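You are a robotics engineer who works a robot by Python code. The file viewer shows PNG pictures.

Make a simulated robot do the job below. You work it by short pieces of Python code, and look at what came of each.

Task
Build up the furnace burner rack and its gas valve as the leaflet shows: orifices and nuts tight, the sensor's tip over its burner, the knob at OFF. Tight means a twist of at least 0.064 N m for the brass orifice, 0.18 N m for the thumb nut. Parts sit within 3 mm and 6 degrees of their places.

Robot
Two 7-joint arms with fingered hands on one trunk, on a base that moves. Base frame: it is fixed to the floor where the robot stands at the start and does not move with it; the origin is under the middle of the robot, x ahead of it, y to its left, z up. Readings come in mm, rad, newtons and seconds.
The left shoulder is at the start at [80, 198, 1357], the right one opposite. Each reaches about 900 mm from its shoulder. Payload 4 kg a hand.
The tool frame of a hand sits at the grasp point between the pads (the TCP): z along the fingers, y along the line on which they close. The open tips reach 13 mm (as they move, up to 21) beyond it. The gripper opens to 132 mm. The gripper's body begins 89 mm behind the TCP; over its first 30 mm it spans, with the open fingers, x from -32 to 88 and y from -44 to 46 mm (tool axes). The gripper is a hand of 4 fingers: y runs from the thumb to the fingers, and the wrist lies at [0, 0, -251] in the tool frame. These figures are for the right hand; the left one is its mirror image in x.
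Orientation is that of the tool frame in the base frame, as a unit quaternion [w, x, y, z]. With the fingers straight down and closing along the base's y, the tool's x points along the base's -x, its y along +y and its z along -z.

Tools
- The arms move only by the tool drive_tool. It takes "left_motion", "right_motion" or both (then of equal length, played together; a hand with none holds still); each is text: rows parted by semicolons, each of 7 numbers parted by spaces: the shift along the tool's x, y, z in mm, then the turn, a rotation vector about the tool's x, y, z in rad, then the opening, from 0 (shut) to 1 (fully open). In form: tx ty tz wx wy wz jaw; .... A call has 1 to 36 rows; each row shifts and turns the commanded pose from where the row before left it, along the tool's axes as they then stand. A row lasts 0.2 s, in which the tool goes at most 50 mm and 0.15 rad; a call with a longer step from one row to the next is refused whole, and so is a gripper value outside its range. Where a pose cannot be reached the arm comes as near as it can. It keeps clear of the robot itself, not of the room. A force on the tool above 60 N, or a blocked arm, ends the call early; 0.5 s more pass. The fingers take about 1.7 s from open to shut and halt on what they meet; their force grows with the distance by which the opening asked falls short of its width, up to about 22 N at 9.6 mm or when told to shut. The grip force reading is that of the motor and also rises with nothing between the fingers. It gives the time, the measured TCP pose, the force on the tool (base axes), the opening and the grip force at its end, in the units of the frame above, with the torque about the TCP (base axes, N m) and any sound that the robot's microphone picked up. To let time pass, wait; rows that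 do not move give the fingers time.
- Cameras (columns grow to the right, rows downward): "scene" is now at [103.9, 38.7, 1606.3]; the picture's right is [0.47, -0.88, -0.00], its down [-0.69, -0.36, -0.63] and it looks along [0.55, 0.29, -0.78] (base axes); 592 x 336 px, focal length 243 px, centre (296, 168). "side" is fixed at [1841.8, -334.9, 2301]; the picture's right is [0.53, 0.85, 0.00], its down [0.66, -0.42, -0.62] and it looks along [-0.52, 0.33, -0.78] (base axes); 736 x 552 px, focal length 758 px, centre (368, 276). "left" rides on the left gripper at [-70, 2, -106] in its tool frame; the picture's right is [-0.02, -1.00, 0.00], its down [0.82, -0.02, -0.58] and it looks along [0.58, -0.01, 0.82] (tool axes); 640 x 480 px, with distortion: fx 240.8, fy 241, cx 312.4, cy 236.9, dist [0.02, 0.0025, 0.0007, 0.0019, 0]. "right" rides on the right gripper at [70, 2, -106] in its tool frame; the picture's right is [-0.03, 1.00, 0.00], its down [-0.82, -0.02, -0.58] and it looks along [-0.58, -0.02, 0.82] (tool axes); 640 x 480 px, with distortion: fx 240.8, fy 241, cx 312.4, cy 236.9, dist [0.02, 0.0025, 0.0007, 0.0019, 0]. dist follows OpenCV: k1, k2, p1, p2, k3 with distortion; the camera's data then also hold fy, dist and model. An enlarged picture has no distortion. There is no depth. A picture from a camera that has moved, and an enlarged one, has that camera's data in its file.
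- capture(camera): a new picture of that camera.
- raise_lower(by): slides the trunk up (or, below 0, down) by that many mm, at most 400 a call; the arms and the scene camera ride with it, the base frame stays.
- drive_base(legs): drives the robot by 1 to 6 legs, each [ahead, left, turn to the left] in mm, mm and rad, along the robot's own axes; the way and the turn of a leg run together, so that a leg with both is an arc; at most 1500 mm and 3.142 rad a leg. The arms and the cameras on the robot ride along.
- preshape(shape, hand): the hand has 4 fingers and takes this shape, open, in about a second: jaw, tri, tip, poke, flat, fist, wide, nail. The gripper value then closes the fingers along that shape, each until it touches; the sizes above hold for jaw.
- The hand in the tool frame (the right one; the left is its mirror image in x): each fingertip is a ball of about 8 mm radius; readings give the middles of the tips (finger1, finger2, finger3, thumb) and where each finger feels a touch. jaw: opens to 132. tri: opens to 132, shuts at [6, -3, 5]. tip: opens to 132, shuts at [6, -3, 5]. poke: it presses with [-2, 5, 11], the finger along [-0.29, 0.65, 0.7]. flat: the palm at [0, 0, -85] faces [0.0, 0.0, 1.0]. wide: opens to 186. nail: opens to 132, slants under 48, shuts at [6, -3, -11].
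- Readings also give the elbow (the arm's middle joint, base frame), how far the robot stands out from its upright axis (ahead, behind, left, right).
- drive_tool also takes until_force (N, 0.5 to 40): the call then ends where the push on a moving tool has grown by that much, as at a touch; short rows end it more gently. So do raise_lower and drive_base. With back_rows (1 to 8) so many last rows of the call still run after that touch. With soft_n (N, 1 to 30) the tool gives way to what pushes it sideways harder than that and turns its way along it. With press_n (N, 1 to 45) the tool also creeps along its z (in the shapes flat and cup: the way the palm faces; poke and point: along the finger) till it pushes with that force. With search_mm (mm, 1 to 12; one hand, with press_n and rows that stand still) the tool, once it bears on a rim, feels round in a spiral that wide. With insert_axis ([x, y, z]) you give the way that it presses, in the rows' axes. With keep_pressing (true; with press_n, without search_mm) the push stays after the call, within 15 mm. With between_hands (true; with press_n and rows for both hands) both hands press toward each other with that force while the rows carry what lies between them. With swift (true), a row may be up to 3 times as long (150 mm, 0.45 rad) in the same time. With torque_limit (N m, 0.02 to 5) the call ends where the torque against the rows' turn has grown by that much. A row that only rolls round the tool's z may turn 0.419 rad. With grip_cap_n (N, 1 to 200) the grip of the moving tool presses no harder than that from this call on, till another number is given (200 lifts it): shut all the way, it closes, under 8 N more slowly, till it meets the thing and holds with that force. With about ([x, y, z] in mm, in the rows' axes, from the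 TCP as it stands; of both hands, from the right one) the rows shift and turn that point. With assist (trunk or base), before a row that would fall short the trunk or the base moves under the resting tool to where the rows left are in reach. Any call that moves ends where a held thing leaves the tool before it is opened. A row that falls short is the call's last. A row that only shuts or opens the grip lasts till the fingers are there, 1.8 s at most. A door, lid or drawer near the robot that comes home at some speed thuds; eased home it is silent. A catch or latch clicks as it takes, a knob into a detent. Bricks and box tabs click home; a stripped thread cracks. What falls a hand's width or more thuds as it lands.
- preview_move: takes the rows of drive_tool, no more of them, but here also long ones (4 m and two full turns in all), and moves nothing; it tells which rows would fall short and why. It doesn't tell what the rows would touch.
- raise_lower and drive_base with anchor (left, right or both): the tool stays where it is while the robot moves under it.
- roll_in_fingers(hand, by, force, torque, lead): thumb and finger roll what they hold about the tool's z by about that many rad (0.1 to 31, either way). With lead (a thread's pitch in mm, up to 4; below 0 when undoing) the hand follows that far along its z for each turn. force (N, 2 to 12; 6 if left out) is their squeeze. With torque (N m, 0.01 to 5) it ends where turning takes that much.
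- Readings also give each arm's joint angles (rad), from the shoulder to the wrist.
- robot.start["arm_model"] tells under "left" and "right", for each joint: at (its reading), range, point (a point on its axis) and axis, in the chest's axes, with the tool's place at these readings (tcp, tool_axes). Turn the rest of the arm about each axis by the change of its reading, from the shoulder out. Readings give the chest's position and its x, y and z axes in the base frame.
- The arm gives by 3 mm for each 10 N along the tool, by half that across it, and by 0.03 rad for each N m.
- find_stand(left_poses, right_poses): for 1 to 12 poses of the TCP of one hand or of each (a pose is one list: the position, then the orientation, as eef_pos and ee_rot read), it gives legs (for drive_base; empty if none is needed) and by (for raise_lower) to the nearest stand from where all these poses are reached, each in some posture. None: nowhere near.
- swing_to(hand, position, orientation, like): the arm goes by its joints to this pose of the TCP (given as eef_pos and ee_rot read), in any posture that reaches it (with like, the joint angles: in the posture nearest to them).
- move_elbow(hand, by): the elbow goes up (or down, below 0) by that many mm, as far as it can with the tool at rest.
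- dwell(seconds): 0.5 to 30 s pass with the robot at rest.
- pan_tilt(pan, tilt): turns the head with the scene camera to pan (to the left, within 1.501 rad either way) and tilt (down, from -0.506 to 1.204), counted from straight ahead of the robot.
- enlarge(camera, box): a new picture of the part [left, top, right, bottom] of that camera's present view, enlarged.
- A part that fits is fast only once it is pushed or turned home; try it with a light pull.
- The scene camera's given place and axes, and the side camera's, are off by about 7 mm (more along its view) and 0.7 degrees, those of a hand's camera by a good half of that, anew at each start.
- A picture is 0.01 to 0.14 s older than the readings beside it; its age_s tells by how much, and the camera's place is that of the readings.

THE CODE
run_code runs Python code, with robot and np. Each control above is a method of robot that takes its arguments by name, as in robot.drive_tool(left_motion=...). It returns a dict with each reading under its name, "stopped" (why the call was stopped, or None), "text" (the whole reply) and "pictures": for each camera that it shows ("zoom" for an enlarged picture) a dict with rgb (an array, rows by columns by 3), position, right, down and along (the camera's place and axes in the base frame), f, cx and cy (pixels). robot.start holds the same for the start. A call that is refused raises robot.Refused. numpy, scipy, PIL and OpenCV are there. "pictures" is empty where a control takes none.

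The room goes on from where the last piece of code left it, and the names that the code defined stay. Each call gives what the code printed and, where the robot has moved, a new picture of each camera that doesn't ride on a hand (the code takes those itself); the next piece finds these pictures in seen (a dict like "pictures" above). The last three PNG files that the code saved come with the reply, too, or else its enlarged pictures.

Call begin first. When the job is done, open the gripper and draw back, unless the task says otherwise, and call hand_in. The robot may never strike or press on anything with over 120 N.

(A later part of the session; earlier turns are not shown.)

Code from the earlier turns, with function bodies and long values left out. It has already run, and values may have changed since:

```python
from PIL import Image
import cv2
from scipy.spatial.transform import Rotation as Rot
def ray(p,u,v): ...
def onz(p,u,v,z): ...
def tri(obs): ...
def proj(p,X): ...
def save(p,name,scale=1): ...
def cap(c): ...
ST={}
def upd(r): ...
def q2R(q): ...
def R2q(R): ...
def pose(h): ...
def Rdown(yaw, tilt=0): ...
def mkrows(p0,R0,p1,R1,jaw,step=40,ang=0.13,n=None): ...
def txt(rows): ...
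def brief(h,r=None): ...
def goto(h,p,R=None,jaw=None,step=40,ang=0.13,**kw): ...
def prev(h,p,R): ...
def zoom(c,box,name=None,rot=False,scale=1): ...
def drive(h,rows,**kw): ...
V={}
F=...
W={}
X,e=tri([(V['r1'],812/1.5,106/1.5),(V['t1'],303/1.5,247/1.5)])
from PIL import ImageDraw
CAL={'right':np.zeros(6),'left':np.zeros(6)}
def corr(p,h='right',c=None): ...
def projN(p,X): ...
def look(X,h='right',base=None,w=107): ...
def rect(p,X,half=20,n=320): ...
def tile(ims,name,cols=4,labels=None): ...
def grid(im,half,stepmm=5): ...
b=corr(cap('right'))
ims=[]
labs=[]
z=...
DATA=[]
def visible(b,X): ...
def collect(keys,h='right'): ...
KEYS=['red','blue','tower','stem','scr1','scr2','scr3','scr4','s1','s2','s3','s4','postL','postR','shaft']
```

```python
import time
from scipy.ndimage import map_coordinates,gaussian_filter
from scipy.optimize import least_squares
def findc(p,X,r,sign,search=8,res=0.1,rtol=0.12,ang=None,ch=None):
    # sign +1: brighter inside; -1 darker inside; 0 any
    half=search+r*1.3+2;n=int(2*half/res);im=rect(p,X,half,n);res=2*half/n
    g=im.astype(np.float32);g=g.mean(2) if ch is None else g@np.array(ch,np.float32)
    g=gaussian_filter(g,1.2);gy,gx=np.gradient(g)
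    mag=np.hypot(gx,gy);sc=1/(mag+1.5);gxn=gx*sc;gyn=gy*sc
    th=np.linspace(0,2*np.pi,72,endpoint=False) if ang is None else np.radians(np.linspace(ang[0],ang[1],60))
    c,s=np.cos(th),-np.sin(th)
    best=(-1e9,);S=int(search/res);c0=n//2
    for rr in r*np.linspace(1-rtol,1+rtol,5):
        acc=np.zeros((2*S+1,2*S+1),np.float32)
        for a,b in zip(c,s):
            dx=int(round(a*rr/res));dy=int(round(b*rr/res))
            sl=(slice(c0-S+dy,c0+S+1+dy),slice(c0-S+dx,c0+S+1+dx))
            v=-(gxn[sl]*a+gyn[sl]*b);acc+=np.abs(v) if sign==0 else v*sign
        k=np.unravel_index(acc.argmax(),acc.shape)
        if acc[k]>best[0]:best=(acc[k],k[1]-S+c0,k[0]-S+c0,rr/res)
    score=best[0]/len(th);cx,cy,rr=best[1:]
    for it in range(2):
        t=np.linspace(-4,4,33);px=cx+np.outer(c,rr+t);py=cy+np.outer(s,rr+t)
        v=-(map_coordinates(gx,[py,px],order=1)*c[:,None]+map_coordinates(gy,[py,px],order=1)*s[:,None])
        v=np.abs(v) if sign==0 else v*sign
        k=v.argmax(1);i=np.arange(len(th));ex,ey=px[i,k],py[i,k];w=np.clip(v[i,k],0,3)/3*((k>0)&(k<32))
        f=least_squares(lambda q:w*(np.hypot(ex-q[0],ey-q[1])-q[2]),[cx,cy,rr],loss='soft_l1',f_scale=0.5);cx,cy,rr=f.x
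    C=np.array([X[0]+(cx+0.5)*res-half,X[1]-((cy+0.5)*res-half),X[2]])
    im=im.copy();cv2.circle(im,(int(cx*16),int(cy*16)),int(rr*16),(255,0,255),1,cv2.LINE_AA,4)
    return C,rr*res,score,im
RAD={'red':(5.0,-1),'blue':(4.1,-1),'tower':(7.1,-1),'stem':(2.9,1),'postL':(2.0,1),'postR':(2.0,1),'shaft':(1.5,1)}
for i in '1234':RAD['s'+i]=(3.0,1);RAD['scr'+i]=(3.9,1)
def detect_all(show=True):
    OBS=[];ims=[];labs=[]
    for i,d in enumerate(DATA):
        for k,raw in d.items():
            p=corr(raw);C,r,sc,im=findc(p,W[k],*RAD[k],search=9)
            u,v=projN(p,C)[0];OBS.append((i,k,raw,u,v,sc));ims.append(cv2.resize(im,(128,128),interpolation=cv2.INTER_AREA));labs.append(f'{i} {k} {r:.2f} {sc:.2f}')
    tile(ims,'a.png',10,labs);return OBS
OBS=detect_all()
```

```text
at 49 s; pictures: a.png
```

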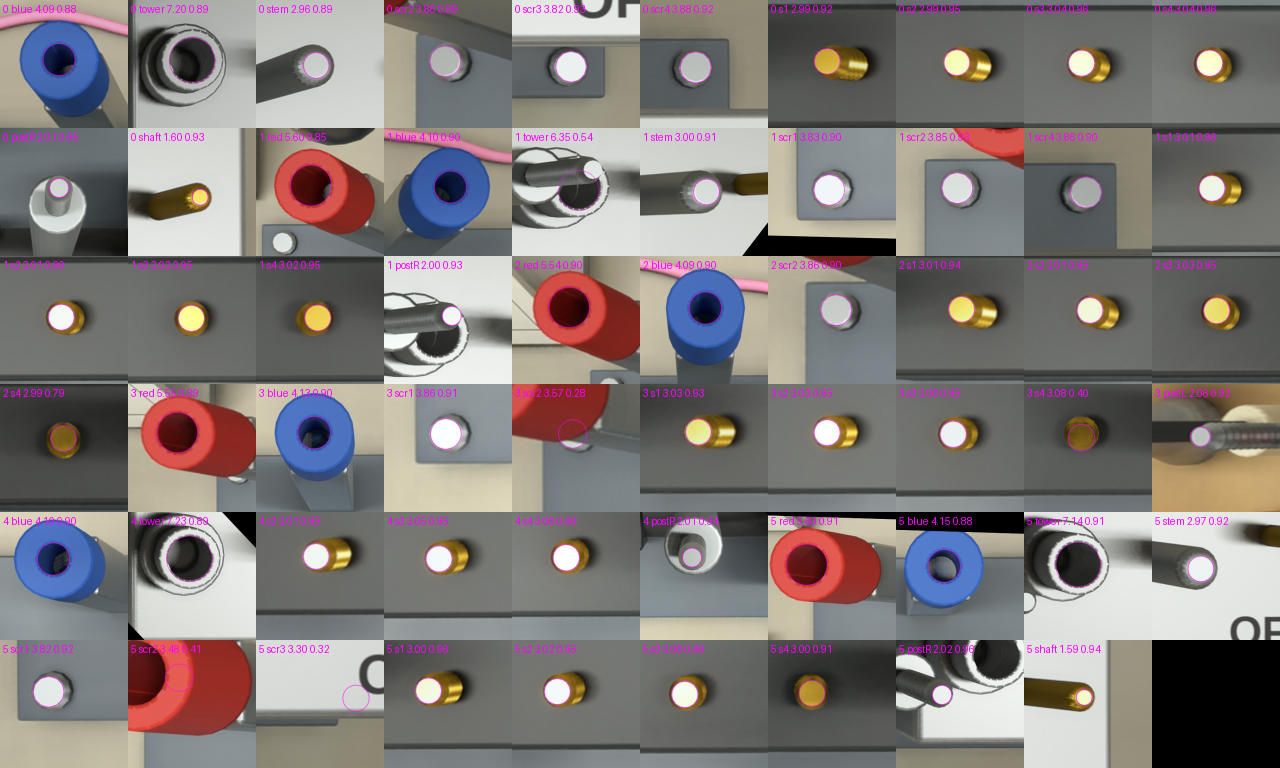

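```python
def bundle(OBS,perview=True,h='right',verbose=True):
    O=[o for o in OBS if o[5]>0.75]
    ks=sorted({o[1] for o in O});ks=[k for k in ks if sum(o[1]==k for o in O)>=2];O=[o for o in O if o[1] in ks]
    vs=sorted({o[0] for o in O})
    def unpack(x): return x[:6]*[1,1,1,.01,.01,.01],dict(zip(ks,x[6:6+3*len(ks)].reshape(-1,3))),dict(zip(vs,x[6+3*len(ks):].reshape(-1,6)))
    def res(x,raw=False):
        c,Pt,dv=unpack(x);out=[]
        for i,k,p,u,v,sc in O:
            q=corr(p,c=c+(dv[i]*[1,1,1,.01,.01,.01] if perview else 0))
            dist=np.linalg.norm(Pt[k]-q['position'])
            out.append((projN(q,Pt[k])[0]-[u,v])/q['f']*dist)
        out=np.array(out)
        if raw:return out
        pri=np.concatenate([x[:3]/4,x[3:6]/0.7]+[np.r_[d[:3]/0.3,d[3:]/0.1] for d in dv.values()])
        return np.r_[out.ravel()/0.08,pri]
    x0=np.r_[CAL[h]/[1,1,1,.01,.01,.01],np.concatenate([W[k] for k in ks]),np.zeros(6*len(vs))]
    f=least_squares(res,x0,loss='soft_l1',f_scale=2)
    c,Pt,dv=unpack(f.x);e=res(f.x,True)
    cov=np.linalg.inv(f.jac.T@f.jac)
    if verbose:
        print('cal',c[:3],np.degrees(c[3:]),'sd',np.sqrt(np.diag(cov))[:6],'rms',np.sqrt((e**2).mean()))
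        for i in vs: print(' view',i,dv[i])
        for k in ks: print(' ',k,Pt[k])
    return c,Pt
c,Pt=bundle(OBS,False)
c,Pt=bundle(OBS,True)
```

```text
cal [  2.36 -25.95  37.35] [-0.2  -0.2   0.12] sd [0.06 2.49 3.59 0.04 0.02 0.03] rms 0.44869456756599335
 view 0 [0. 0. 0. 0. 0. 0.]
 view 1 [0. 0. 0. 0. 0. 0.]
 view 2 [0. 0. 0. 0. 0. 0.]
 view 3 [0. 0. 0. 0. 0. 0.]
 view 4 [0. 0. 0. 0. 0. 0.]
 view 5 [0. 0. 0. 0. 0. 0.]
  blue [1255.63  369.72  872.24]
  postR [1310.6   321.76  915.25]
  red [1076.31  369.61  873.03]
  s1 [1075.92  321.91  807.49]
  s2 [1135.76  321.84  807.37]
  s3 [1195.7   321.78  807.52]
  s4 [1255.65  321.69  807.48]
  scr1 [1007.78  285.26  779.02]
  scr2 [1005.87  375.84  775.97]
  scr4 [1469.43  375.16  777.71]
  shaft [1454.89  325.5   838.77]
  stem [1405.04  321.59  864.83]
  tower [1357.89  321.47  843.56]
cal [2.02 0.16 0.64] [-0.19  0.02 -0.13] sd [0.19 2.31 3.26 0.07 0.2  0.27] rms 0.014734776757927972
 view 0 [-0.29  0.17 -0.24 -0.11  0.   -0.11]
 view 1 [ 0.04 -0.26  0.06  0.05  0.05  0.03]
 view 2 [ 0.14  0.25  0.01  0.01  0.07 -0.04]
 view 3 [-0.04 -0.21  0.08  0.09 -0.02  0.04]
 view 4 [-0.09  0.49  0.14 -0.12 -0.11  0.06]
 view 5 [ 0.25 -0.4  -0.06  0.05 -0.    0.  ]
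  blue [1255.44  370.06  916.71]
  postR [1310.77  322.32  959.77]
  red [1075.21  369.09  916.8 ]
  s1 [1075.4   321.01  851.63]
  s2 [1135.49  321.32  851.62]
  s3 [1195.59  321.64  851.65]
  s4 [1255.68  321.96  851.64]
  scr1 [1005.37  283.57  820.29]
  scr2 [1005.01  374.6   820.43]
  scr4 [1471.05  377.15  820.05]
  shaft [1456.33  326.98  882.23]
  stem [1406.34  322.73  908.12]
  tower [1357.81  322.32  888.79]
at 49 s; pictures: none, as the robot has not moved
```

```python
CAL['right']=c;W.update(Pt);RAD['red']=(5.55,-1)
def Rt(yaw,ty=0,tx=0): return Rdown(yaw,ty)@Rot.from_rotvec([np.radians(tx),0,0]).as_matrix()
for p,R in [([1170,300,1010],Rt(90,25)),([1170,380,1010],Rt(90,-25)),([1170,330,1020],Rt(0,0)),([1170,300,1020],Rt(-90,-30)),([1170,330,1010],Rt(-90,25)),([1200,330,1030],Rt(-90,0,25)),([1150,330,1030],Rt(-90,0,-25))]:
    goto('right',p,R);robot.dwell(seconds=0.5);brief('right');print(ST['right_joint angles'],ST['right_elbow'])
    collect(KEYS)
OBS=detect_all()
c,Pt=bundle(OBS,True)
```

```text
right pos [1168.7  300.8 1012.4] yaw 89.8 z [-0.001, 0.418, -0.908] F [0.0, 0.1, -0.7] T [0.0, 0.0, 0.0] w 131.7 gf 0.0 stop None
[-0.07, -0.679, 1.443, 1.159, 2.548, 1.803, -2.063] [1191.5, -101.8, 1170.4]
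6 ['red', 'blue', 'scr2', 'scr4', 's1', 's2', 's3', 's4']
right pos [1171.4  383.3 1008.4] yaw 90.1 z [0.005, -0.424, -0.906] F [0.8, -0.4, -0.6] T [-0.02, -0.02, -0.01] w 131.7 gf 0.1 stop None
[-0.033, 1.203, 0.094, 0.147, 2.246, 2.4, -2.442] [1185.3, 188.4, 1312.1]
7 ['red', 'blue', 'tower', 'scr1', 'scr2', 'scr3', 's1', 's2', 's3', 's4']
right pos [1169.2  328.  1021.1] yaw -0.3 z [-0.002, 0.006, -1.0] F [-0.1, 0.7, 0.5] T [0.0, -0.03, -0.01] w 131.7 gf 0.1 stop None
[-0.049, 0.065, 0.922, 0.998, 2.073, 2.608, -1.009] [1186.4, 29.4, 1183.8]
8 ['red', 'blue', 'scr1', 'scr2', 's1', 's2', 's3', 's4', 'postL']
right pos [1171.   298.6 1018.9] yaw -89.9 z [-0.005, 0.499, -0.867] F [-0.3, 0.9, -0.6] T [-0.01, -0.01, 0.01] w 131.7 gf 0.1 stop None
[-0.07, -0.206, 0.45, 1.929, 2.435, 2.023, 0.96] [1191.2, -100.7, 1093.9]
9 ['blue', 'tower', 'scr2', 'scr4', 's1', 's2', 's3', 's4', 'postL']
right pos [1169.5  331.1 1009.6] yaw -90.1 z [0.002, -0.425, -0.905] F [0.6, 0.3, -0.4] T [-0.01, 0.03, -0.01] w 131.7 gf 0.0 stop None
[-0.038, 0.639, 0.517, 0.463, 1.894, 2.831, 0.354] [1186.4, 127.5, 1260.2]
10 ['blue', 's1', 's2', 's3', 's4']
right pos [1200.5  330.4 1029.3] yaw -89.9 z [0.424, 0.004, -0.906] F [-0.7, 0.7, -0.4] T [0.01, -0.02, 0.01] w 131.7 gf 0.0 stop None
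[-0.208, 0.134, 0.787, 0.993, 1.632, 2.576, 0.569] [1160.2, 32.9, 1189.7]
11 ['blue', 'tower', 'stem', 'scr3', 'scr4', 's1', 's2', 's3', 's4', 'postR', 'shaft']
right pos [1150.   329.7 1030. ] yaw -90.1 z [-0.424, -0.001, -0.906] F [-0.6, 0.2, -0.2] T [0.02, 0.0, 0.02] w 131.7 gf 0.1 stop None
[0.134, 0.204, 0.571, 1.208, 2.506, 2.66, 0.527] [1219.3, 39.0, 1169.6]
12 ['red', 'scr1', 'scr2', 's1', 's2', 's3', 's4', 'postL']
cal [ 2.27  4.02 -4.94] [-0.2  -0.09  0.02] sd [0.12 0.26 0.44 0.05 0.06 0.08] rms 0.030579720048493183
 view 0 [-0.45 -0.14 -0.38 -0.09 -0.   -0.12]
 view 1 [ 0.12 -0.29  0.21  0.07  0.04  0.01]
 view 2 [ 0.29  0.23  0.17  0.02  0.06 -0.05]
 view 3 [-0.02 -0.23  0.27  0.11 -0.03  0.01]
 view 4 [-0.05  0.48  0.36 -0.11 -0.1   0.01]
 view 5 [ 0.   -0.33  0.14  0.11  0.01 -0.03]
 view 6 [-0.08  0.03 -0.3  -0.08 -0.03 -0.06]
 view 7 [ 0.19  1.13 -0.36 -0.14  0.    0.11]
 view 8 [-0.23 -0.18 -0.46  0.    0.08 -0.01]
 view 9 [ 0.45 -0.9   0.52  0.1   0.05  0.04]
 view 10 [-0.16  0.51  0.53 -0.15 -0.09  0.04]
 view 11 [-0.2  -0.35 -0.25  0.05 -0.11  0.07]
 view 12 [ 0.18  0.46 -0.48  0.08  0.11 -0.02]
  blue [1255.49  370.02  922.86]
  postL [1019.83  321.25  966.25]
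  postR [1310.82  322.02  966.02]
  red [1074.84  369.58  923.02]
  s1 [1074.87  321.43  857.65]
  s2 [1135.12  321.56  857.69]
  s3 [1195.35  321.69  857.65]
  s4 [1255.59  321.82  857.61]
  scr1 [1004.79  284.16  826.51]
  scr2 [1004.54  375.38  826.43]
  scr3 [1471.93  285.11  826.06]
  scr4 [1471.74  376.49  825.95]
  shaft [1457.01  326.27  888.  ]
  stem [1406.7   322.14  914.21]
  tower [1358.02  321.94  894.61]
at 68 s; pictures: scene, side, a.png
```

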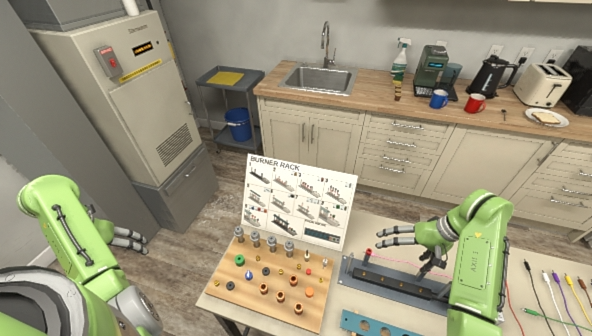

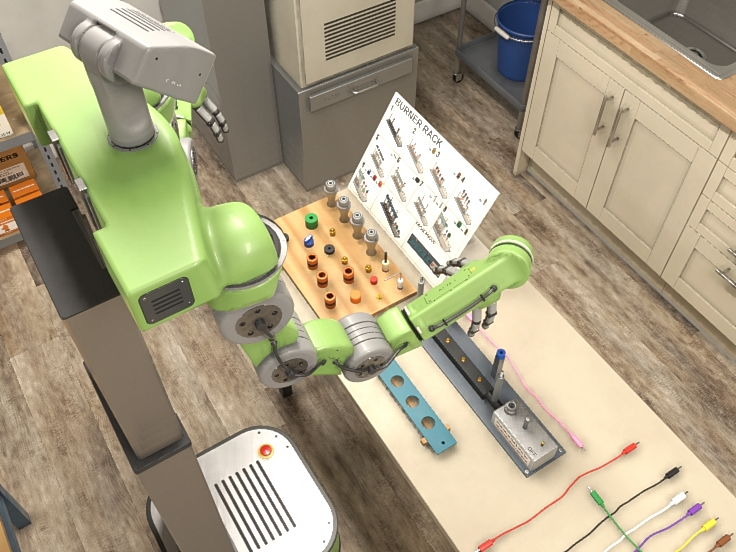

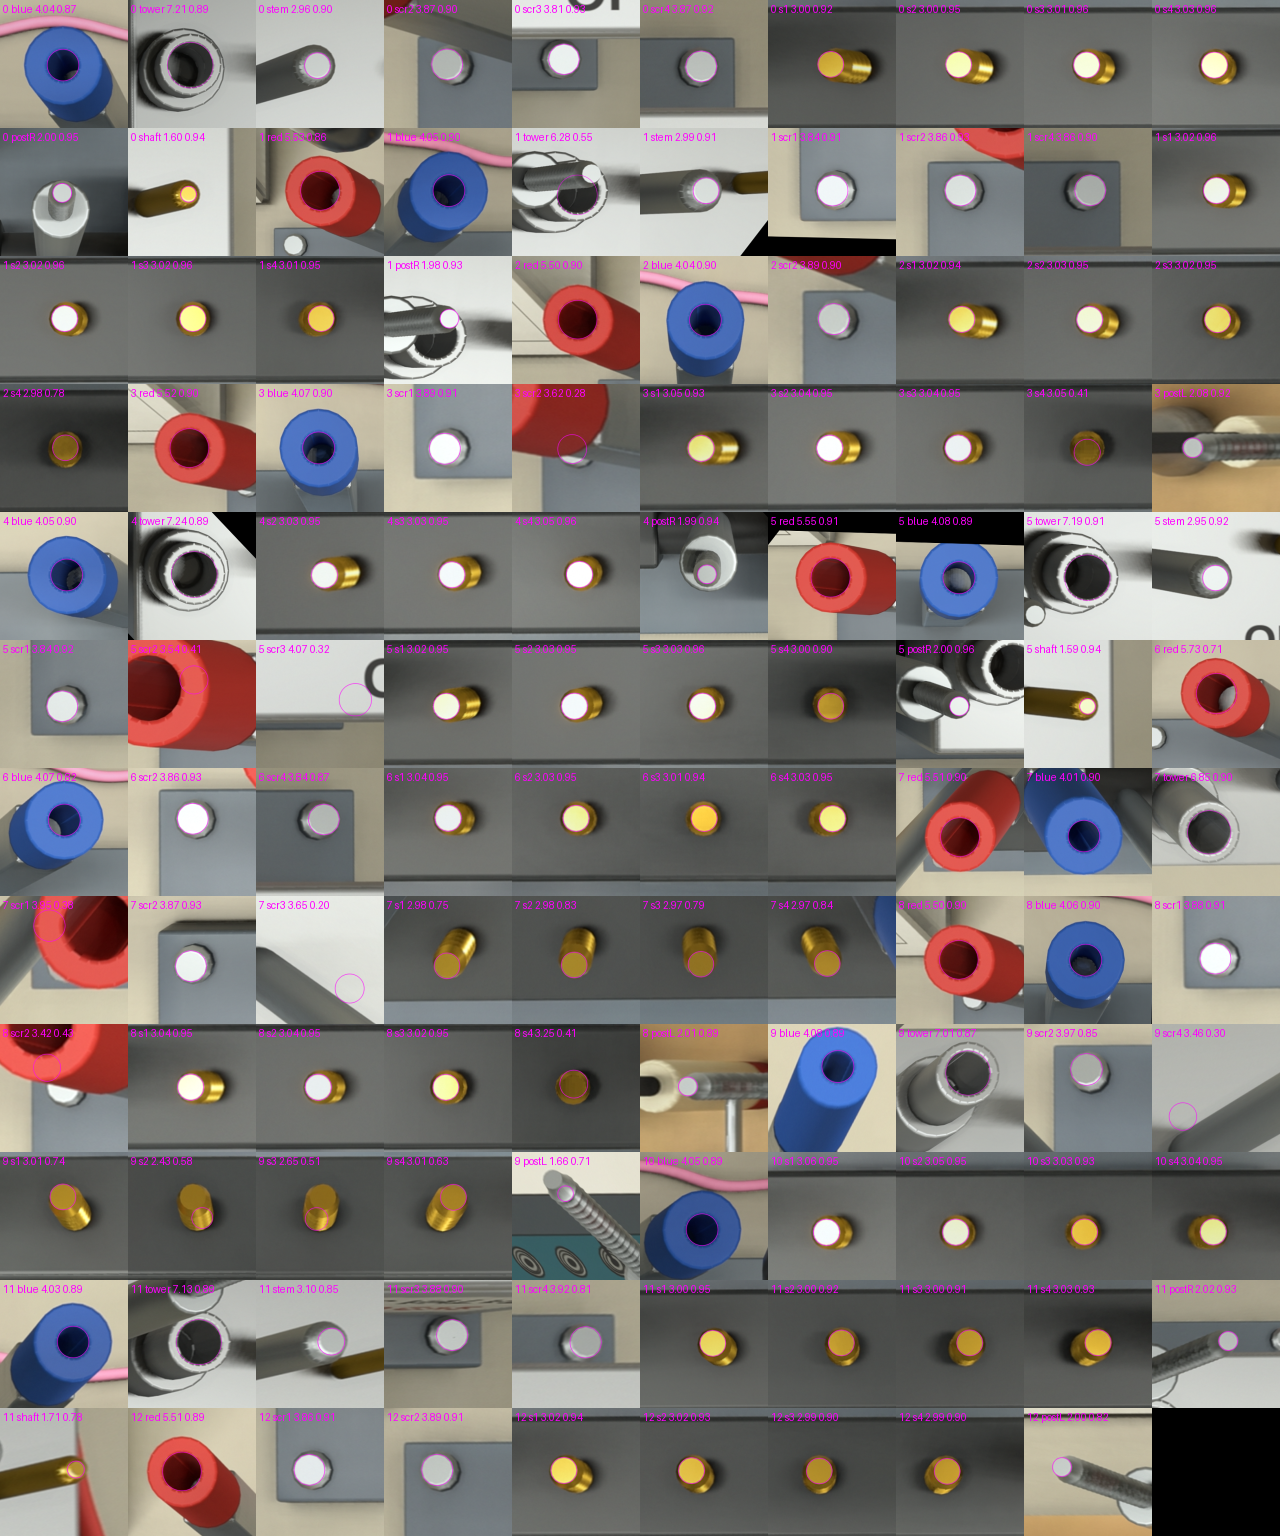

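```python
CAL['right']=c;W.update(Pt)
goto('right',[1100,280,1030],Rt(-90,0))
goto('right',[840,250,1010],Rt(-90,0));robot.dwell(seconds=0.5);brief('right');print(ST['right_joint angles'],ST['right_elbow'],ST['chest position'])
V['t2']=cap('right');save(V['t2'],'a.png',1.5)
goto('right',[690,250,1010],Rt(-90,0));robot.dwell(seconds=0.5);brief('right');print(ST['right_joint angles'],ST['right_elbow'],ST['chest position'])
V['t3']=cap('right');save(V['t3'],'b.png',1.5)
```

```text
right pos [ 840.4  249.3 1011.5] yaw -90.2 z [0.001, 0.001, -1.0] F [0.3, 0.6, -0.5] T [-0.03, 0.02, 0.01] w 131.7 gf 0.1 stop None
[-0.737, 0.429, 0.468, 0.988, 2.222, 2.41, 1.396] [1046.2, 25.1, 1206.5] [996.1, -217.6, 1433.6]
right pos [ 701.3  249.9 1013.4] yaw -89.7 z [-0.003, -0.003, -1.0] F [0.2, 0.5, 0.2] T [-0.01, -0.01, -0.04] w 131.7 gf 0.1 stop None
[-0.895, 1.257, -0.051, 0.206, 2.635, 1.684, 1.953] [938.2, 64.8, 1346.4] [996.4, -217.5, 1428.9]
at 74 s; pictures: scene, side, a.png, b.png
```

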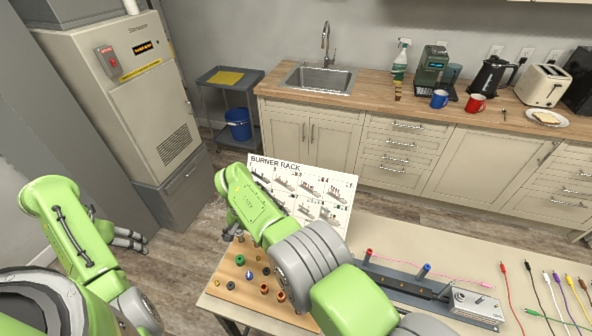

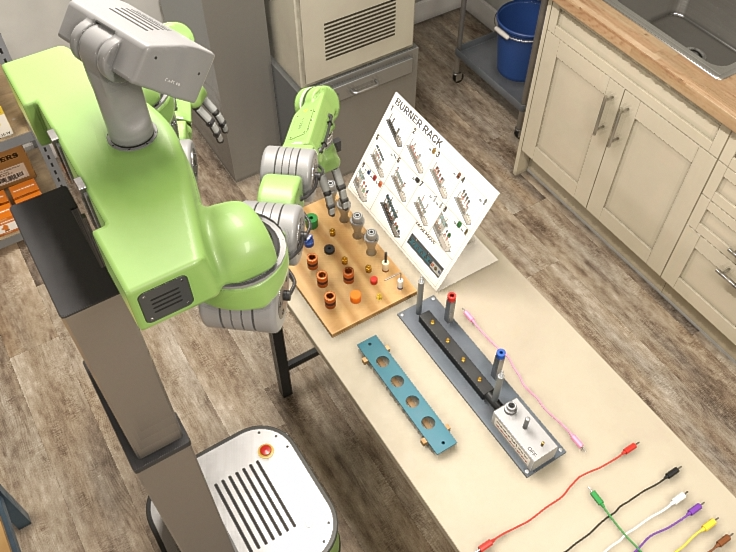

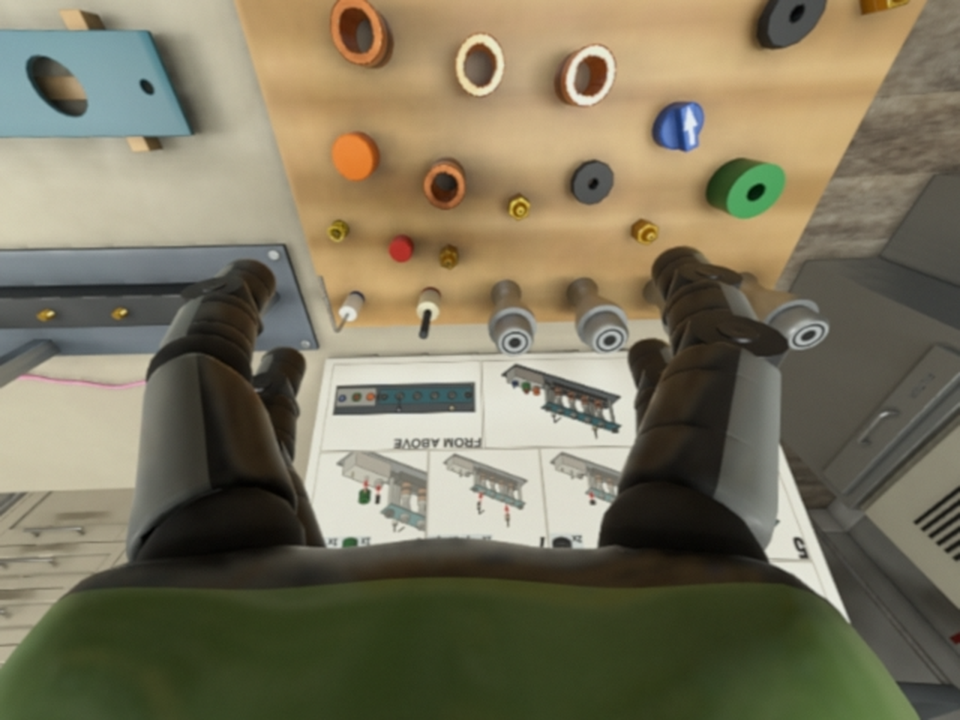

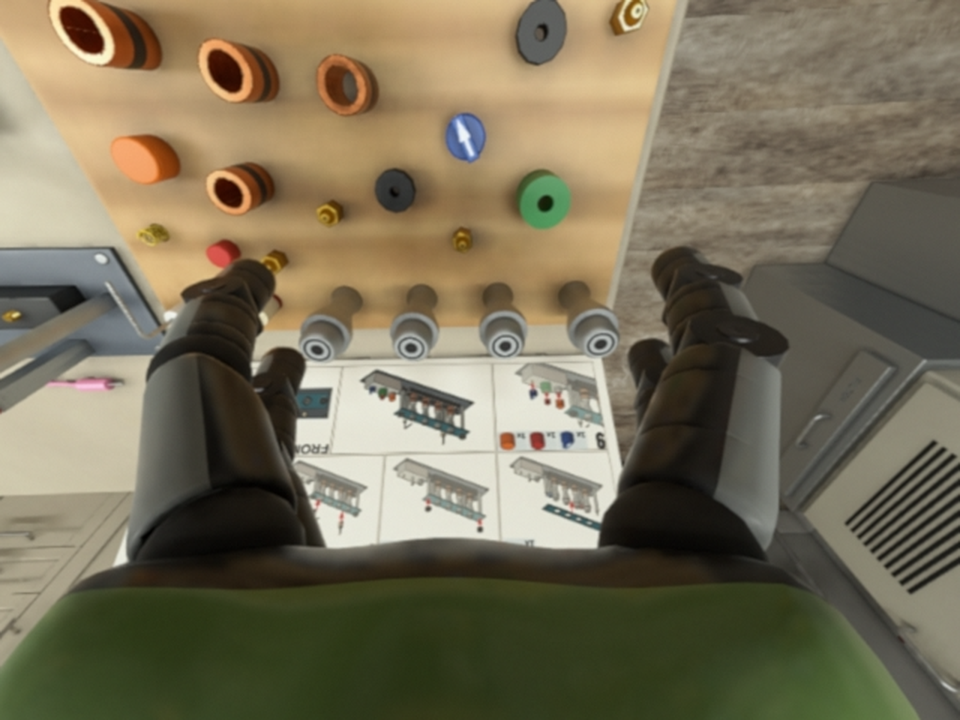

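```python
T1,T2,T3=[corr(V[k]) for k in('t1','t2','t3')]
F={'o1':[(T1,716,12),(T3,636,12)],'o2':[(T1,540,234),(T2,649,235),(T3,462,242)],'o3':[(T1,412,209),(T2,519,209),(T3,327,217)],'o4':[(T1,349,259),(T2,449,260)],
'v1':[(T1,448,76),(T2,588,74),(T3,340,84)],'v2':[(T1,346,65),(T2,479,64),(T3,223,70)],'v3':[(T1,230,30),(T2,355,30),(T3,80,31)],'v4':[(T1,328,180),(T2,443,186),(T3,228,192)],
'n1':[(T1,628,34),(T2,797,13),(T3,542,32)],'n2':[(T1,478,183),(T2,594,184),(T3,394,191)],'coil':[(T1,627,190),(T2,757,193),(T3,545,204)],
'b1':[(T2,808,334),(T3,600,343)],'b2':[(T1,591,325),(T3,505,346)],'b3':[(T1,495,327),(T2,610,340),(T3,410,347)],'b4':[(T1,399,331),(T2,514,342),(T3,316,350)],
'ocap':[(T1,245,154),(T2,354,157),(T3,135,159)],'rcap':[(T1,302,249),(T2,400,250),(T3,219,254)],'knob':[(T1,552,130),(T2,690,127),(T3,465,138)],
'spring':[(T1,237,231),(T2,336,233),(T3,148,236)],'ign':[(T1,311,326),(T2,423,335)]}
for k,o in F.items():
    X,e=tri([(p,u/1.5,v/1.5) for p,u,v in o]);W[k]=X;print(k,X,e)
X,e=tri([(corr(V['r1']),728/1.5,190/1.5),(T2,347/1.5,314/1.5)]);W['sens']=X;print(X,e)
X,e=tri([(T1,56/1.5,93/1.5),(T2,147/1.5,87/1.5)]);W['ph1']=X;print(X,e)
goto('right',[780,260,990],Rt(-90,0));robot.dwell(seconds=0.5);brief('right')
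b=corr(cap('right'));ims=[];labs=[]
for k in ['o2','o3','o4','v1','v2','v4','n2','coil','b3','b4','ocap','rcap','knob','spring','ign','sens']:
    z=look(W[k],base=b)
    if z: ims.append(grid(rect(z,W[k],25),25));labs.append(k)
tile(ims,'a.png',4,labs)
```

```text
o1 [611.01 146.28 860.55] [0.25, 0.25]
o2 [705.   266.78 854.68] [1.36, 0.32, 1.24]
o3 [801.67 246.73 852.48] [1.16, 1.18, 0.68]
o4 [854.69 282.92 851.79] [0.86, 0.86]
v1 [769.93 172.24 871.52] [0.72, 0.6, 0.5]
v2 [830.17 166.1  874.1 ] [0.57, 0.64, 0.3]
v3 [893.35 150.98 875.7 ] [0.59, 0.54, 0.82]
v4 [854.21 226.26 870.89] [0.97, 0.9, 0.45]
n1 [657.86 151.37 852.69] [0.63, 0.56, 0.44]
n2 [751.39 230.76 853.75] [0.75, 0.34, 0.61]
coil [648.93 238.04 867.6 ] [1.07, 0.6, 0.78]
b1 [612.47 316.95 916.21] [0.15, 0.15]
b2 [676.46 320.84 912.67] [0.27, 0.27]
b3 [742.19 318.71 915.78] [0.96, 0.47, 0.78]
b4 [808.13 320.43 914.19] [1.22, 1.04, 0.63]
ocap [912.04 209.3  858.86] [0.92, 0.63, 0.49]
rcap [892.56 274.57 848.71] [1.01, 0.44, 0.88]
knob [701.7  200.04 861.64] [1.25, 0.9, 0.62]
spring [939.84 260.51 847.78] [0.8, 0.52, 0.48]
ign [873.89 321.06 900.64] [0.76, 0.76]
[940.52 321.56 863.28] [0.08, 0.08]
[1040.23  171.31  837.6 ] [0.7, 0.7]
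right pos [781.8 257.8 987.9] yaw -90.2 z [-0.007, -0.001, -1.0] F [0.6, 0.8, 0.6] T [-0.02, -0.05, -0.03] w 131.7 gf 0.0 stop None
at 76 s; pictures: scene, side, a.png
```

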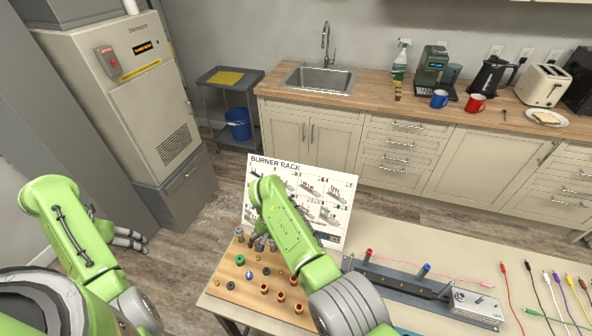

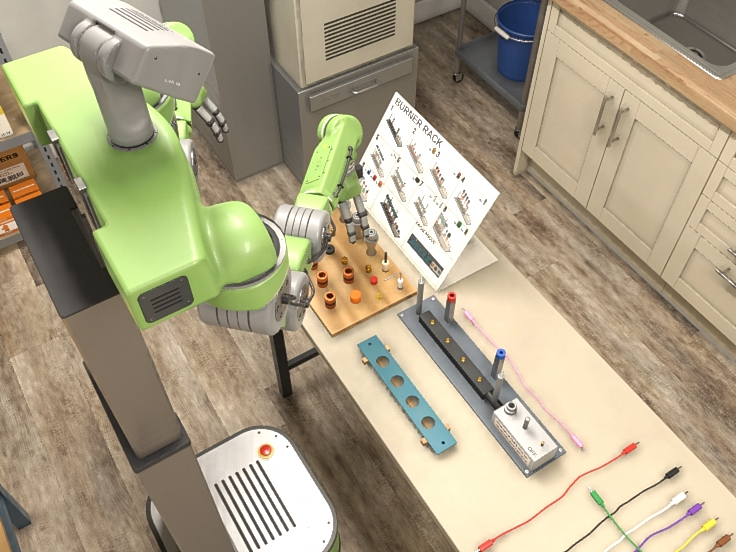

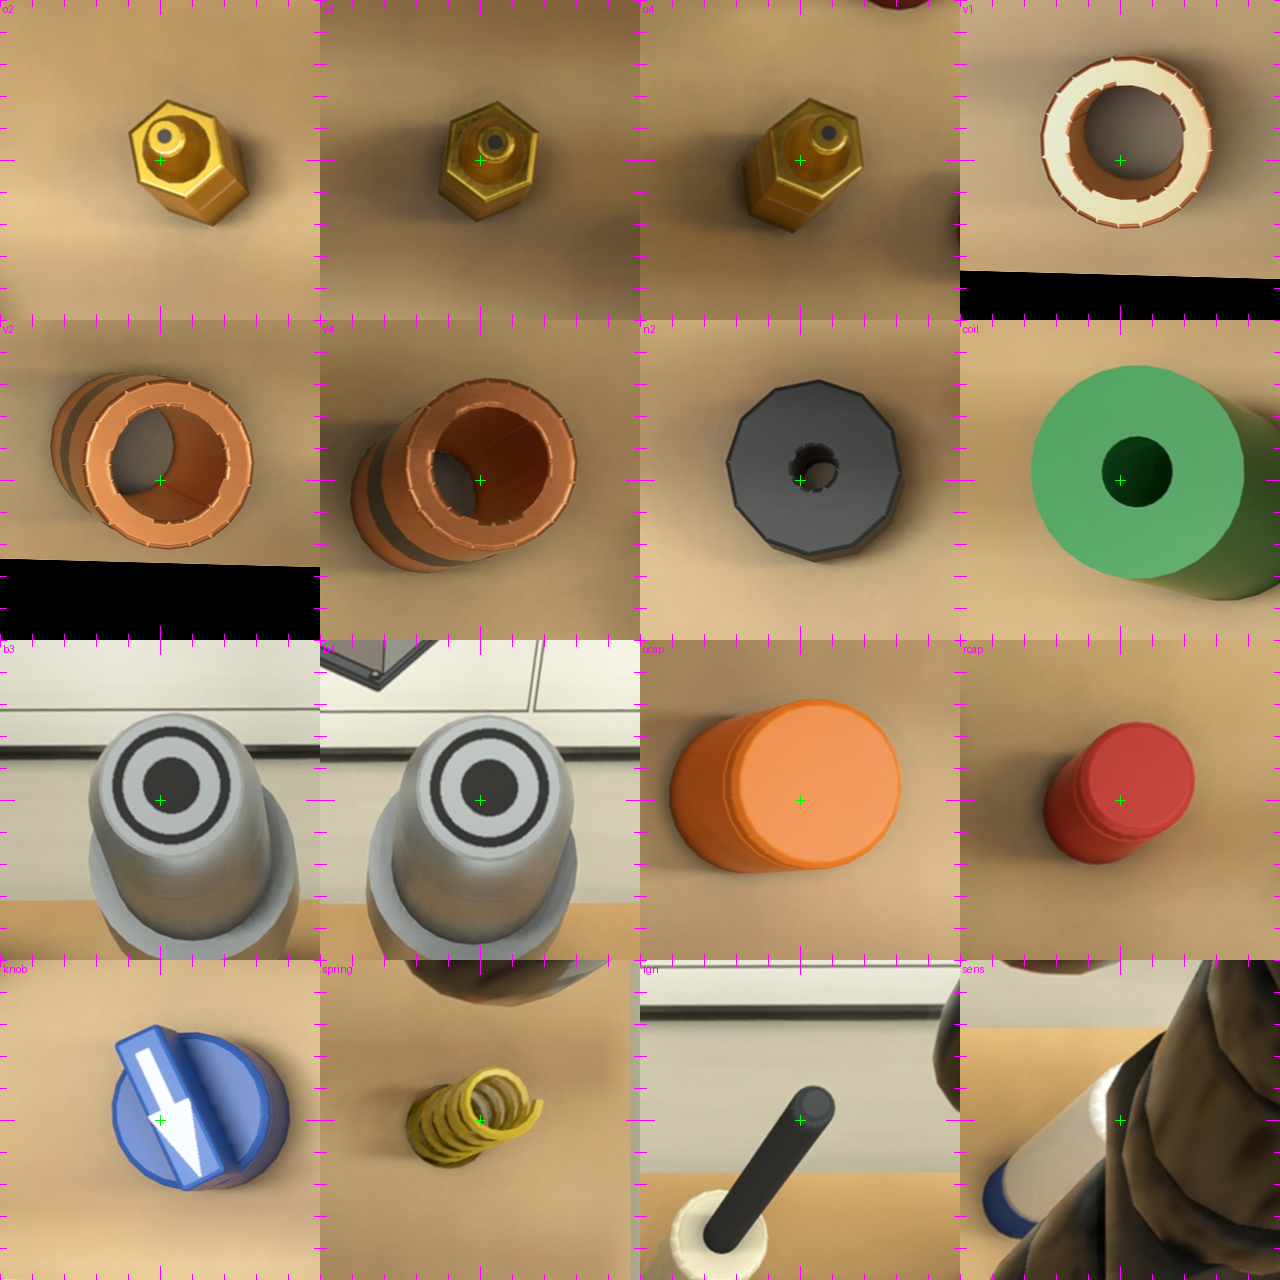

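```python
goto('right',[900,250,1010],Rt(-90,0))
r=upd(robot.drive_base(legs=[[0,150,0]]));print(r['robot x, y, heading'],r['stopped']);brief('right')
for k in ['o1','o2','o3','o4']:RAD[k]=(1.15,-1);W[k][2]=855
for k in ['v1','v2','v3','v4']:RAD[k]=(9.0,0)
for k in ['b1','b2','b3','b4']:RAD[k]=(4.4,-1)
RAD.update(n1=(3.5,0),n2=(3.5,0),coil=(5.5,-1),ocap=(12,0),rcap=(8.0,0),ph1=(3.6,-1))
TK=['o1','o2','o3','o4','v1','v2','v3','v4','b1','b2','b3','b4','n1','n2','coil','ocap','rcap','ph1','knob','spring','ign','sens','s1','s2','scr1','scr2']
N0=len(DATA)
for p,R in [([680,200,1000],Rt(-90,0)),([780,260,1000],Rt(-90,0)),([900,220,1010],Rt(-90,0)),([960,280,1020],Rt(-90,0)),([850,200,1010],Rt(0,0)),([700,200,1000],Rt(0,0)),([680,180,1000],Rt(90,0)),([850,180,1000],Rt(90,0))]:
    goto('right',p,R);robot.dwell(seconds=0.5);brief('right');print(ST['right_joint angles'],ST['right_elbow'])
    collect(TK)
def detect(i0,i1,keys,search=7):
    O=[];ims=[];labs=[]
    for i in range(i0,i1):
        for k,raw in DATA[i].items():
            if k not in RAD or k not in keys: continue
            p=corr(raw);C,r,sc,im=findc(p,W[k],*RAD[k],search=search)
            u,v=projN(p,C)[0];O.append((i,k,raw,u,v,sc));ims.append(cv2.resize(im,(106,106),interpolation=cv2.INTER_AREA));labs.append(f'{i}{k} {r:.1f} {sc:.2f}')
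    tile(ims,'a.png',12,labs);return O
OB2=detect(N0,len(DATA),TK)
```

```text
[847.3, -219.5, 1.58] None
right pos [ 746.   249.6 1010.2] yaw -90.0 z [0.004, -0.001, -1.0] F [0.2, 0.7, 1.8] T [0.01, -0.02, 0.01] w 131.7 gf 0.1 stop None
right pos [ 682.7  199.7 1000.9] yaw -90.2 z [0.004, 0.001, -1.0] F [0.8, -0.6, -0.6] T [-0.01, 0.02, 0.03] w 131.7 gf 0.2 stop None
[-0.81, 0.141, 0.974, 0.695, 2.309, 2.281, 1.559] [908.2, -11.4, 1212.1]
13 ['o1', 'o2', 'v1', 'v2', 'v3', 'b1', 'b2', 'b3', 'n1', 'n2', 'coil', 'knob']
right pos [778.9 261.4 998.8] yaw -89.8 z [-0.006, -0.003, -1.0] F [-0.2, 0.5, -0.1] T [-0.02, 0.0, 0.03] w 131.7 gf 0.0 stop None
[-0.574, 0.052, 1.031, 0.752, 2.297, 2.314, 1.302] [948.1, 6.6, 1204.4]
14 ['o2', 'o3', 'o4', 'v1', 'v2', 'v4', 'b3', 'b4', 'n2', 'coil', 'ocap', 'knob', 'spring', 'ign']
right pos [ 900.5  218.2 1010.7] yaw -90.0 z [-0.007, 0.01, -1.0] F [0.1, 0.8, -0.1] T [-0.01, 0.04, -0.02] w 131.7 gf 0.1 stop None
[-0.37, -0.422, 1.323, 1.03, 2.18, 2.477, 0.983] [1014.7, -66.0, 1188.7]
15 ['o3', 'o4', 'v1', 'v2', 'v3', 'v4', 'b4', 'n1', 'n2', 'coil', 'ocap', 'rcap', 'ph1', 'knob', 'spring', 'ign', 'sens', 'scr1', 'scr2']
right pos [ 960.3  281.1 1020. ] yaw -89.9 z [0.007, -0.007, -1.0] F [0.2, 0.1, 0.4] T [-0.04, 0.0, 0.0] w 131.7 gf 0.0 stop None
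[-0.192, -0.213, 1.285, 0.836, 2.176, 2.466, 0.808] [1020.5, -9.7, 1206.5]
16 ['o2', 'o3', 'o4', 'v4', 'n2', 'ocap', 'rcap', 'spring', 'ign', 'sens', 's1', 'scr1', 'scr2']
right pos [ 848.6  199.4 1010.1] yaw 0.2 z [0.0, -0.002, -1.0] F [-0.9, -0.5, -0.1] T [0.0, -0.01, 0.02] w 131.7 gf 0.0 stop None
[-0.513, -0.461, 1.496, 0.836, 2.244, 2.384, -0.382] [1003.2, -62.7, 1206.7]
17 ['o1', 'o2', 'o3', 'o4', 'v1', 'v2', 'v3', 'v4', 'b1', 'b2', 'n1', 'n2', 'coil', 'ocap', 'rcap', 'knob', 'spring', 'ign', 'sens']
right pos [702.2 200.  999.3] yaw -0.1 z [0.004, 0.002, -1.0] F [0.2, 0.0, 0.0] T [0.02, -0.03, -0.04] w 131.7 gf 0.0 stop None
[-0.784, 0.047, 1.122, 0.653, 2.299, 2.297, -0.049] [921.0, -16.5, 1212.1]
18 ['o1', 'o2', 'o3', 'v1', 'b3', 'n1', 'n2', 'coil', 'knob']
right pos [680.2 181.2 999.9] yaw 89.8 z [-0.007, -0.001, -1.0] F [0.0, -0.6, -0.2] T [0.0, 0.05, -0.02] w 131.7 gf 0.0 stop None
[-0.84, 0.031, 1.281, 0.433, 2.395, 2.161, -1.475] [911.9, -23.6, 1232.1]
19 ['o1', 'o2', 'o3', 'v1', 'v4', 'n1', 'n2', 'coil', 'ocap', 'knob']
right pos [ 850.1  179.5 1000.7] yaw 89.8 z [0.001, -0.001, -1.0] F [0.2, 0.7, 0.5] T [-0.04, 0.02, 0.0] w 131.7 gf 0.0 stop None
[-0.539, -0.571, 1.593, 0.843, 2.251, 2.374, -1.911] [1007.7, -79.4, 1197.5]
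20 ['o2', 'o3', 'v1', 'v2', 'v3', 'v4', 'n2', 'coil', 'ocap', 'rcap', 'ph1', 'knob', 'spring']
at 97 s; pictures: scene, side, a.png
```

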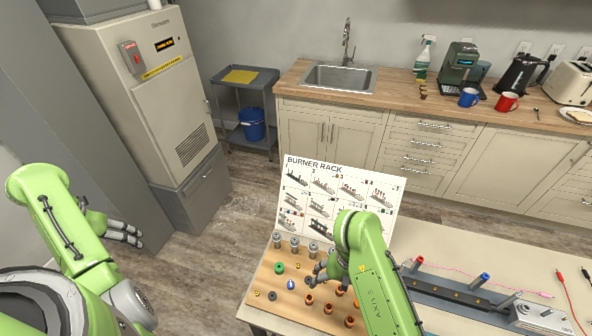

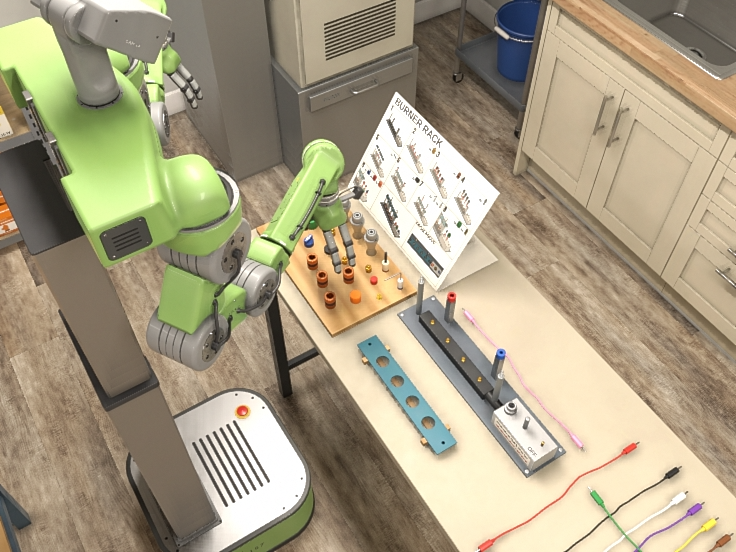

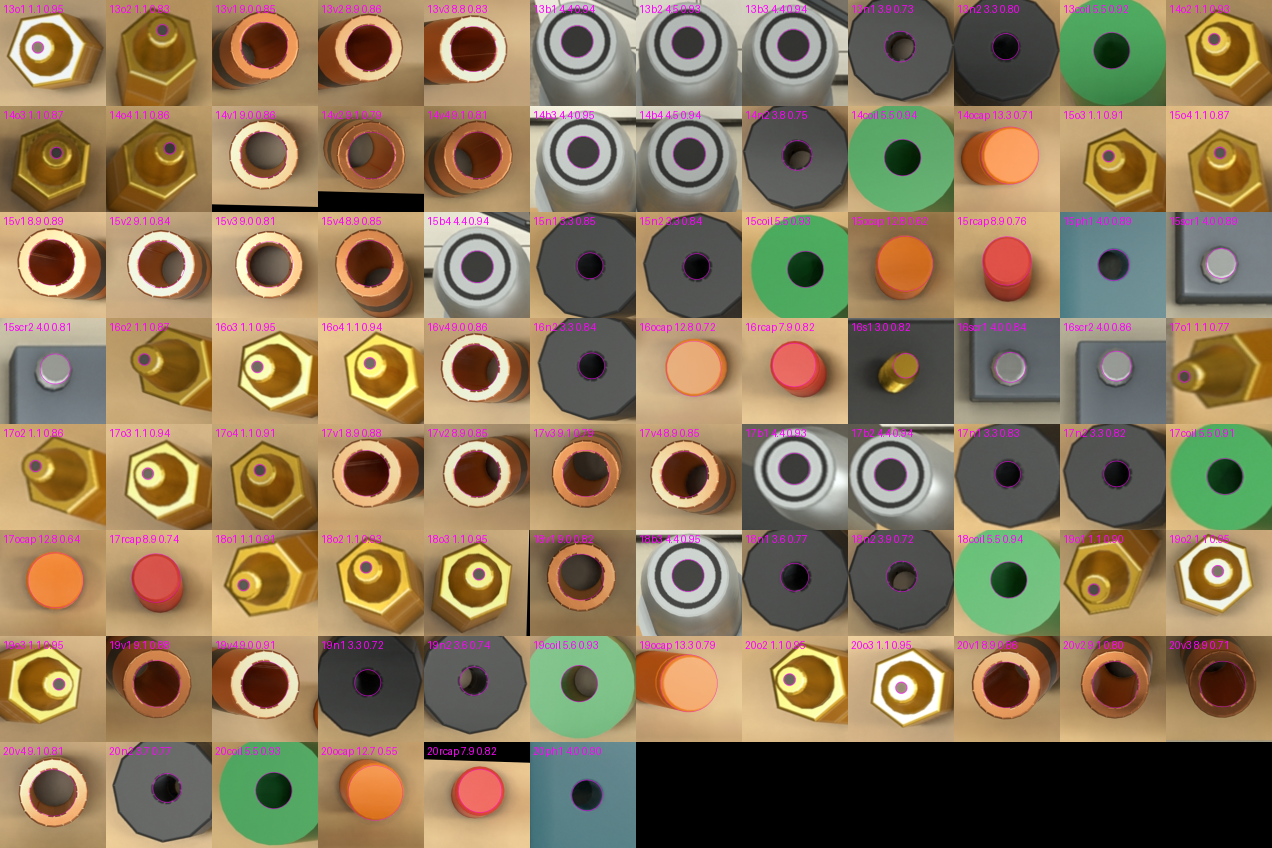

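```python
OB2=[(i,k,p,u,v,(0.8 if k in('ocap','rcap','n1','n2') and sc>0.62 else sc)) for i,k,p,u,v,sc in OB2]
c,Pt=bundle(OBS+OB2,True)
CAL['right']=c;W.update(Pt)
goto('right',[850,200,1000],Rt(0,0));goto('right',[850,200,1000],Rt(-90,0))
r=upd(robot.preshape(shape='tip',hand='right'));print(r['right_fingertips'],r['right_grip_width'])
ims=[]
for j in [1.0,0.5,0.3,0.2,0.1,0.0]:
    r=drive('right',[[0,0,0,0,0,0,j]]);print(j,r['right_fingertips'],r['right_grip_width'],r['right_gripper_force'])
    ims.append(cap('right')['rgb'])
tile(ims,'a.png',3)
```

```text
cal [ 2.41  3.85 -4.72] [-0.21 -0.16  0.12] sd [0.09 0.25 0.35 0.04 0.04 0.05] rms 0.07462571368614528
 view 0 [-0.38 -0.19 -0.54 -0.09  0.03 -0.12]
 view 1 [-0.05 -0.18  0.13  0.07  0.06 -0.  ]
 view 2 [ 0.25  0.34  0.12 -0.01  0.07 -0.06]
 view 3 [-0.04 -0.1   0.24  0.08 -0.02 -0.01]
 view 4 [-0.1   0.75  0.42 -0.13 -0.11 -0.02]
 view 5 [-0.13 -0.18  0.11  0.11  0.   -0.06]
 view 6 [-0.1   0.08 -0.35 -0.07  0.02 -0.05]
 view 7 [ 0.42  1.38 -0.3  -0.15 -0.03  0.01]
 view 8 [-0.3  -0.1  -0.51 -0.01  0.09 -0.03]
 view 9 [ 0.4  -0.66  0.66  0.08  0.02 -0.02]
 view 10 [-0.17  0.62  0.49 -0.18 -0.07  0.04]
 view 11 [-0.26 -0.18 -0.2   0.1  -0.1   0.05]
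 view 12 [ 0.07  0.7  -0.44  0.02  0.13 -0.04]
 view 13 [ 0.05 -0.43 -0.25  0.07  0.05  0.03]
 view 14 [ 0.33 -0.2   0.69  0.02 -0.09  0.05]
 view 15 [-0.08  0.71 -0.15 -0.02  0.06  0.19]
 view 16 [ 0.23 -0.22  0.08  0.05  0.06  0.01]
 view 17 [-0.11 -0.27 -0.46  0.05 -0.06  0.01]
 view 18 [ 0.17 -0.12  0.01 -0.05 -0.03  0.12]
 view 19 [ 0.26 -0.12  0.46  0.01 -0.01  0.15]
 view 20 [-0.4  -0.15 -0.03 -0.02 -0.07 -0.27]
  b1 [610.37 321.22 914.18]
  b2 [676.29 321.21 914.15]
  b3 [742.18 321.21 914.18]
  b4 [808.12 321.34 914.01]
  blue [1255.47  369.82  923.14]
  coil [648.02 239.5  864.23]
  n1 [657.19 152.55 851.13]
  n2 [751.56 232.35 851.26]
  o1 [608.65 146.63 858.19]
  o2 [705.17 268.54 858.44]
  o3 [801.71 247.12 858.25]
  o4 [855.38 283.39 858.31]
  ocap [913.81 210.71 856.81]
  ph1 [1040.03  171.42  837.47]
  postL [1020.29  321.62  966.52]
  postR [1310.61  321.82  966.16]
  rcap [892.5  275.9  850.87]
  red [1075.22  369.73  923.35]
  s1 [1075.21  321.69  858.24]
  s2 [1135.27  321.7   858.19]
  s3 [1195.35  321.72  858.13]
  s4 [1255.46  321.74  858.07]
  scr1 [1005.14  284.62  827.04]
  scr2 [1005.12  375.65  827.08]
  scr3 [1471.22  284.7   826.53]
  scr4 [1471.18  375.86  826.47]
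  shaft [1456.44  325.78  888.33]
  stem [1406.26  321.76  914.47]
  tower [1357.67  321.65  894.94]
  v1 [769.04 174.2  872.1 ]
  v2 [830.1  167.36 872.05]
  v3 [894.69 151.75 871.93]
  v4 [853.56 227.39 872.03]
[[18.0, 74.8, 4.3], [-18.2, 74.1, 4.4], [-18.3, -74.4, 4.6], [18.1, -73.1, 4.8]] 131.7
1.0 [[18.0, 74.8, 4.3], [-18.2, 74.1, 4.4], [-18.3, -74.4, 4.6], [18.1, -73.1, 4.8]] 131.7 0.1
0.5 [[18.2, 41.5, 5.3], [-18.2, 40.9, 4.4], [-17.6, -41.6, 4.5], [17.9, -40.8, 4.7]] 66.4 0.1
0.3 [[17.5, 26.3, 5.5], [-18.4, 26.6, 4.6], [-17.7, -27.2, 4.3], [18.3, -27.3, 4.8]] 38.2 0.0
0.2 [[18.4, 20.0, 4.6], [-17.8, 20.4, 5.2], [-18.2, -20.5, 4.8], [17.4, -19.0, 4.7]] 25.2 0.0
0.1 [[18.6, 13.1, 4.0], [-18.1, 13.2, 4.4], [-18.3, -14.0, 4.1], [17.8, -13.5, 3.7]] 15.0 0.0
0.0 [[17.8, 6.9, 4.4], [-18.3, 6.3, 4.8], [-17.8, -5.8, 5.1], [18.6, -4.9, 5.5]] 0.0 21.9
at 110 s; pictures: scene, side, a.png
```

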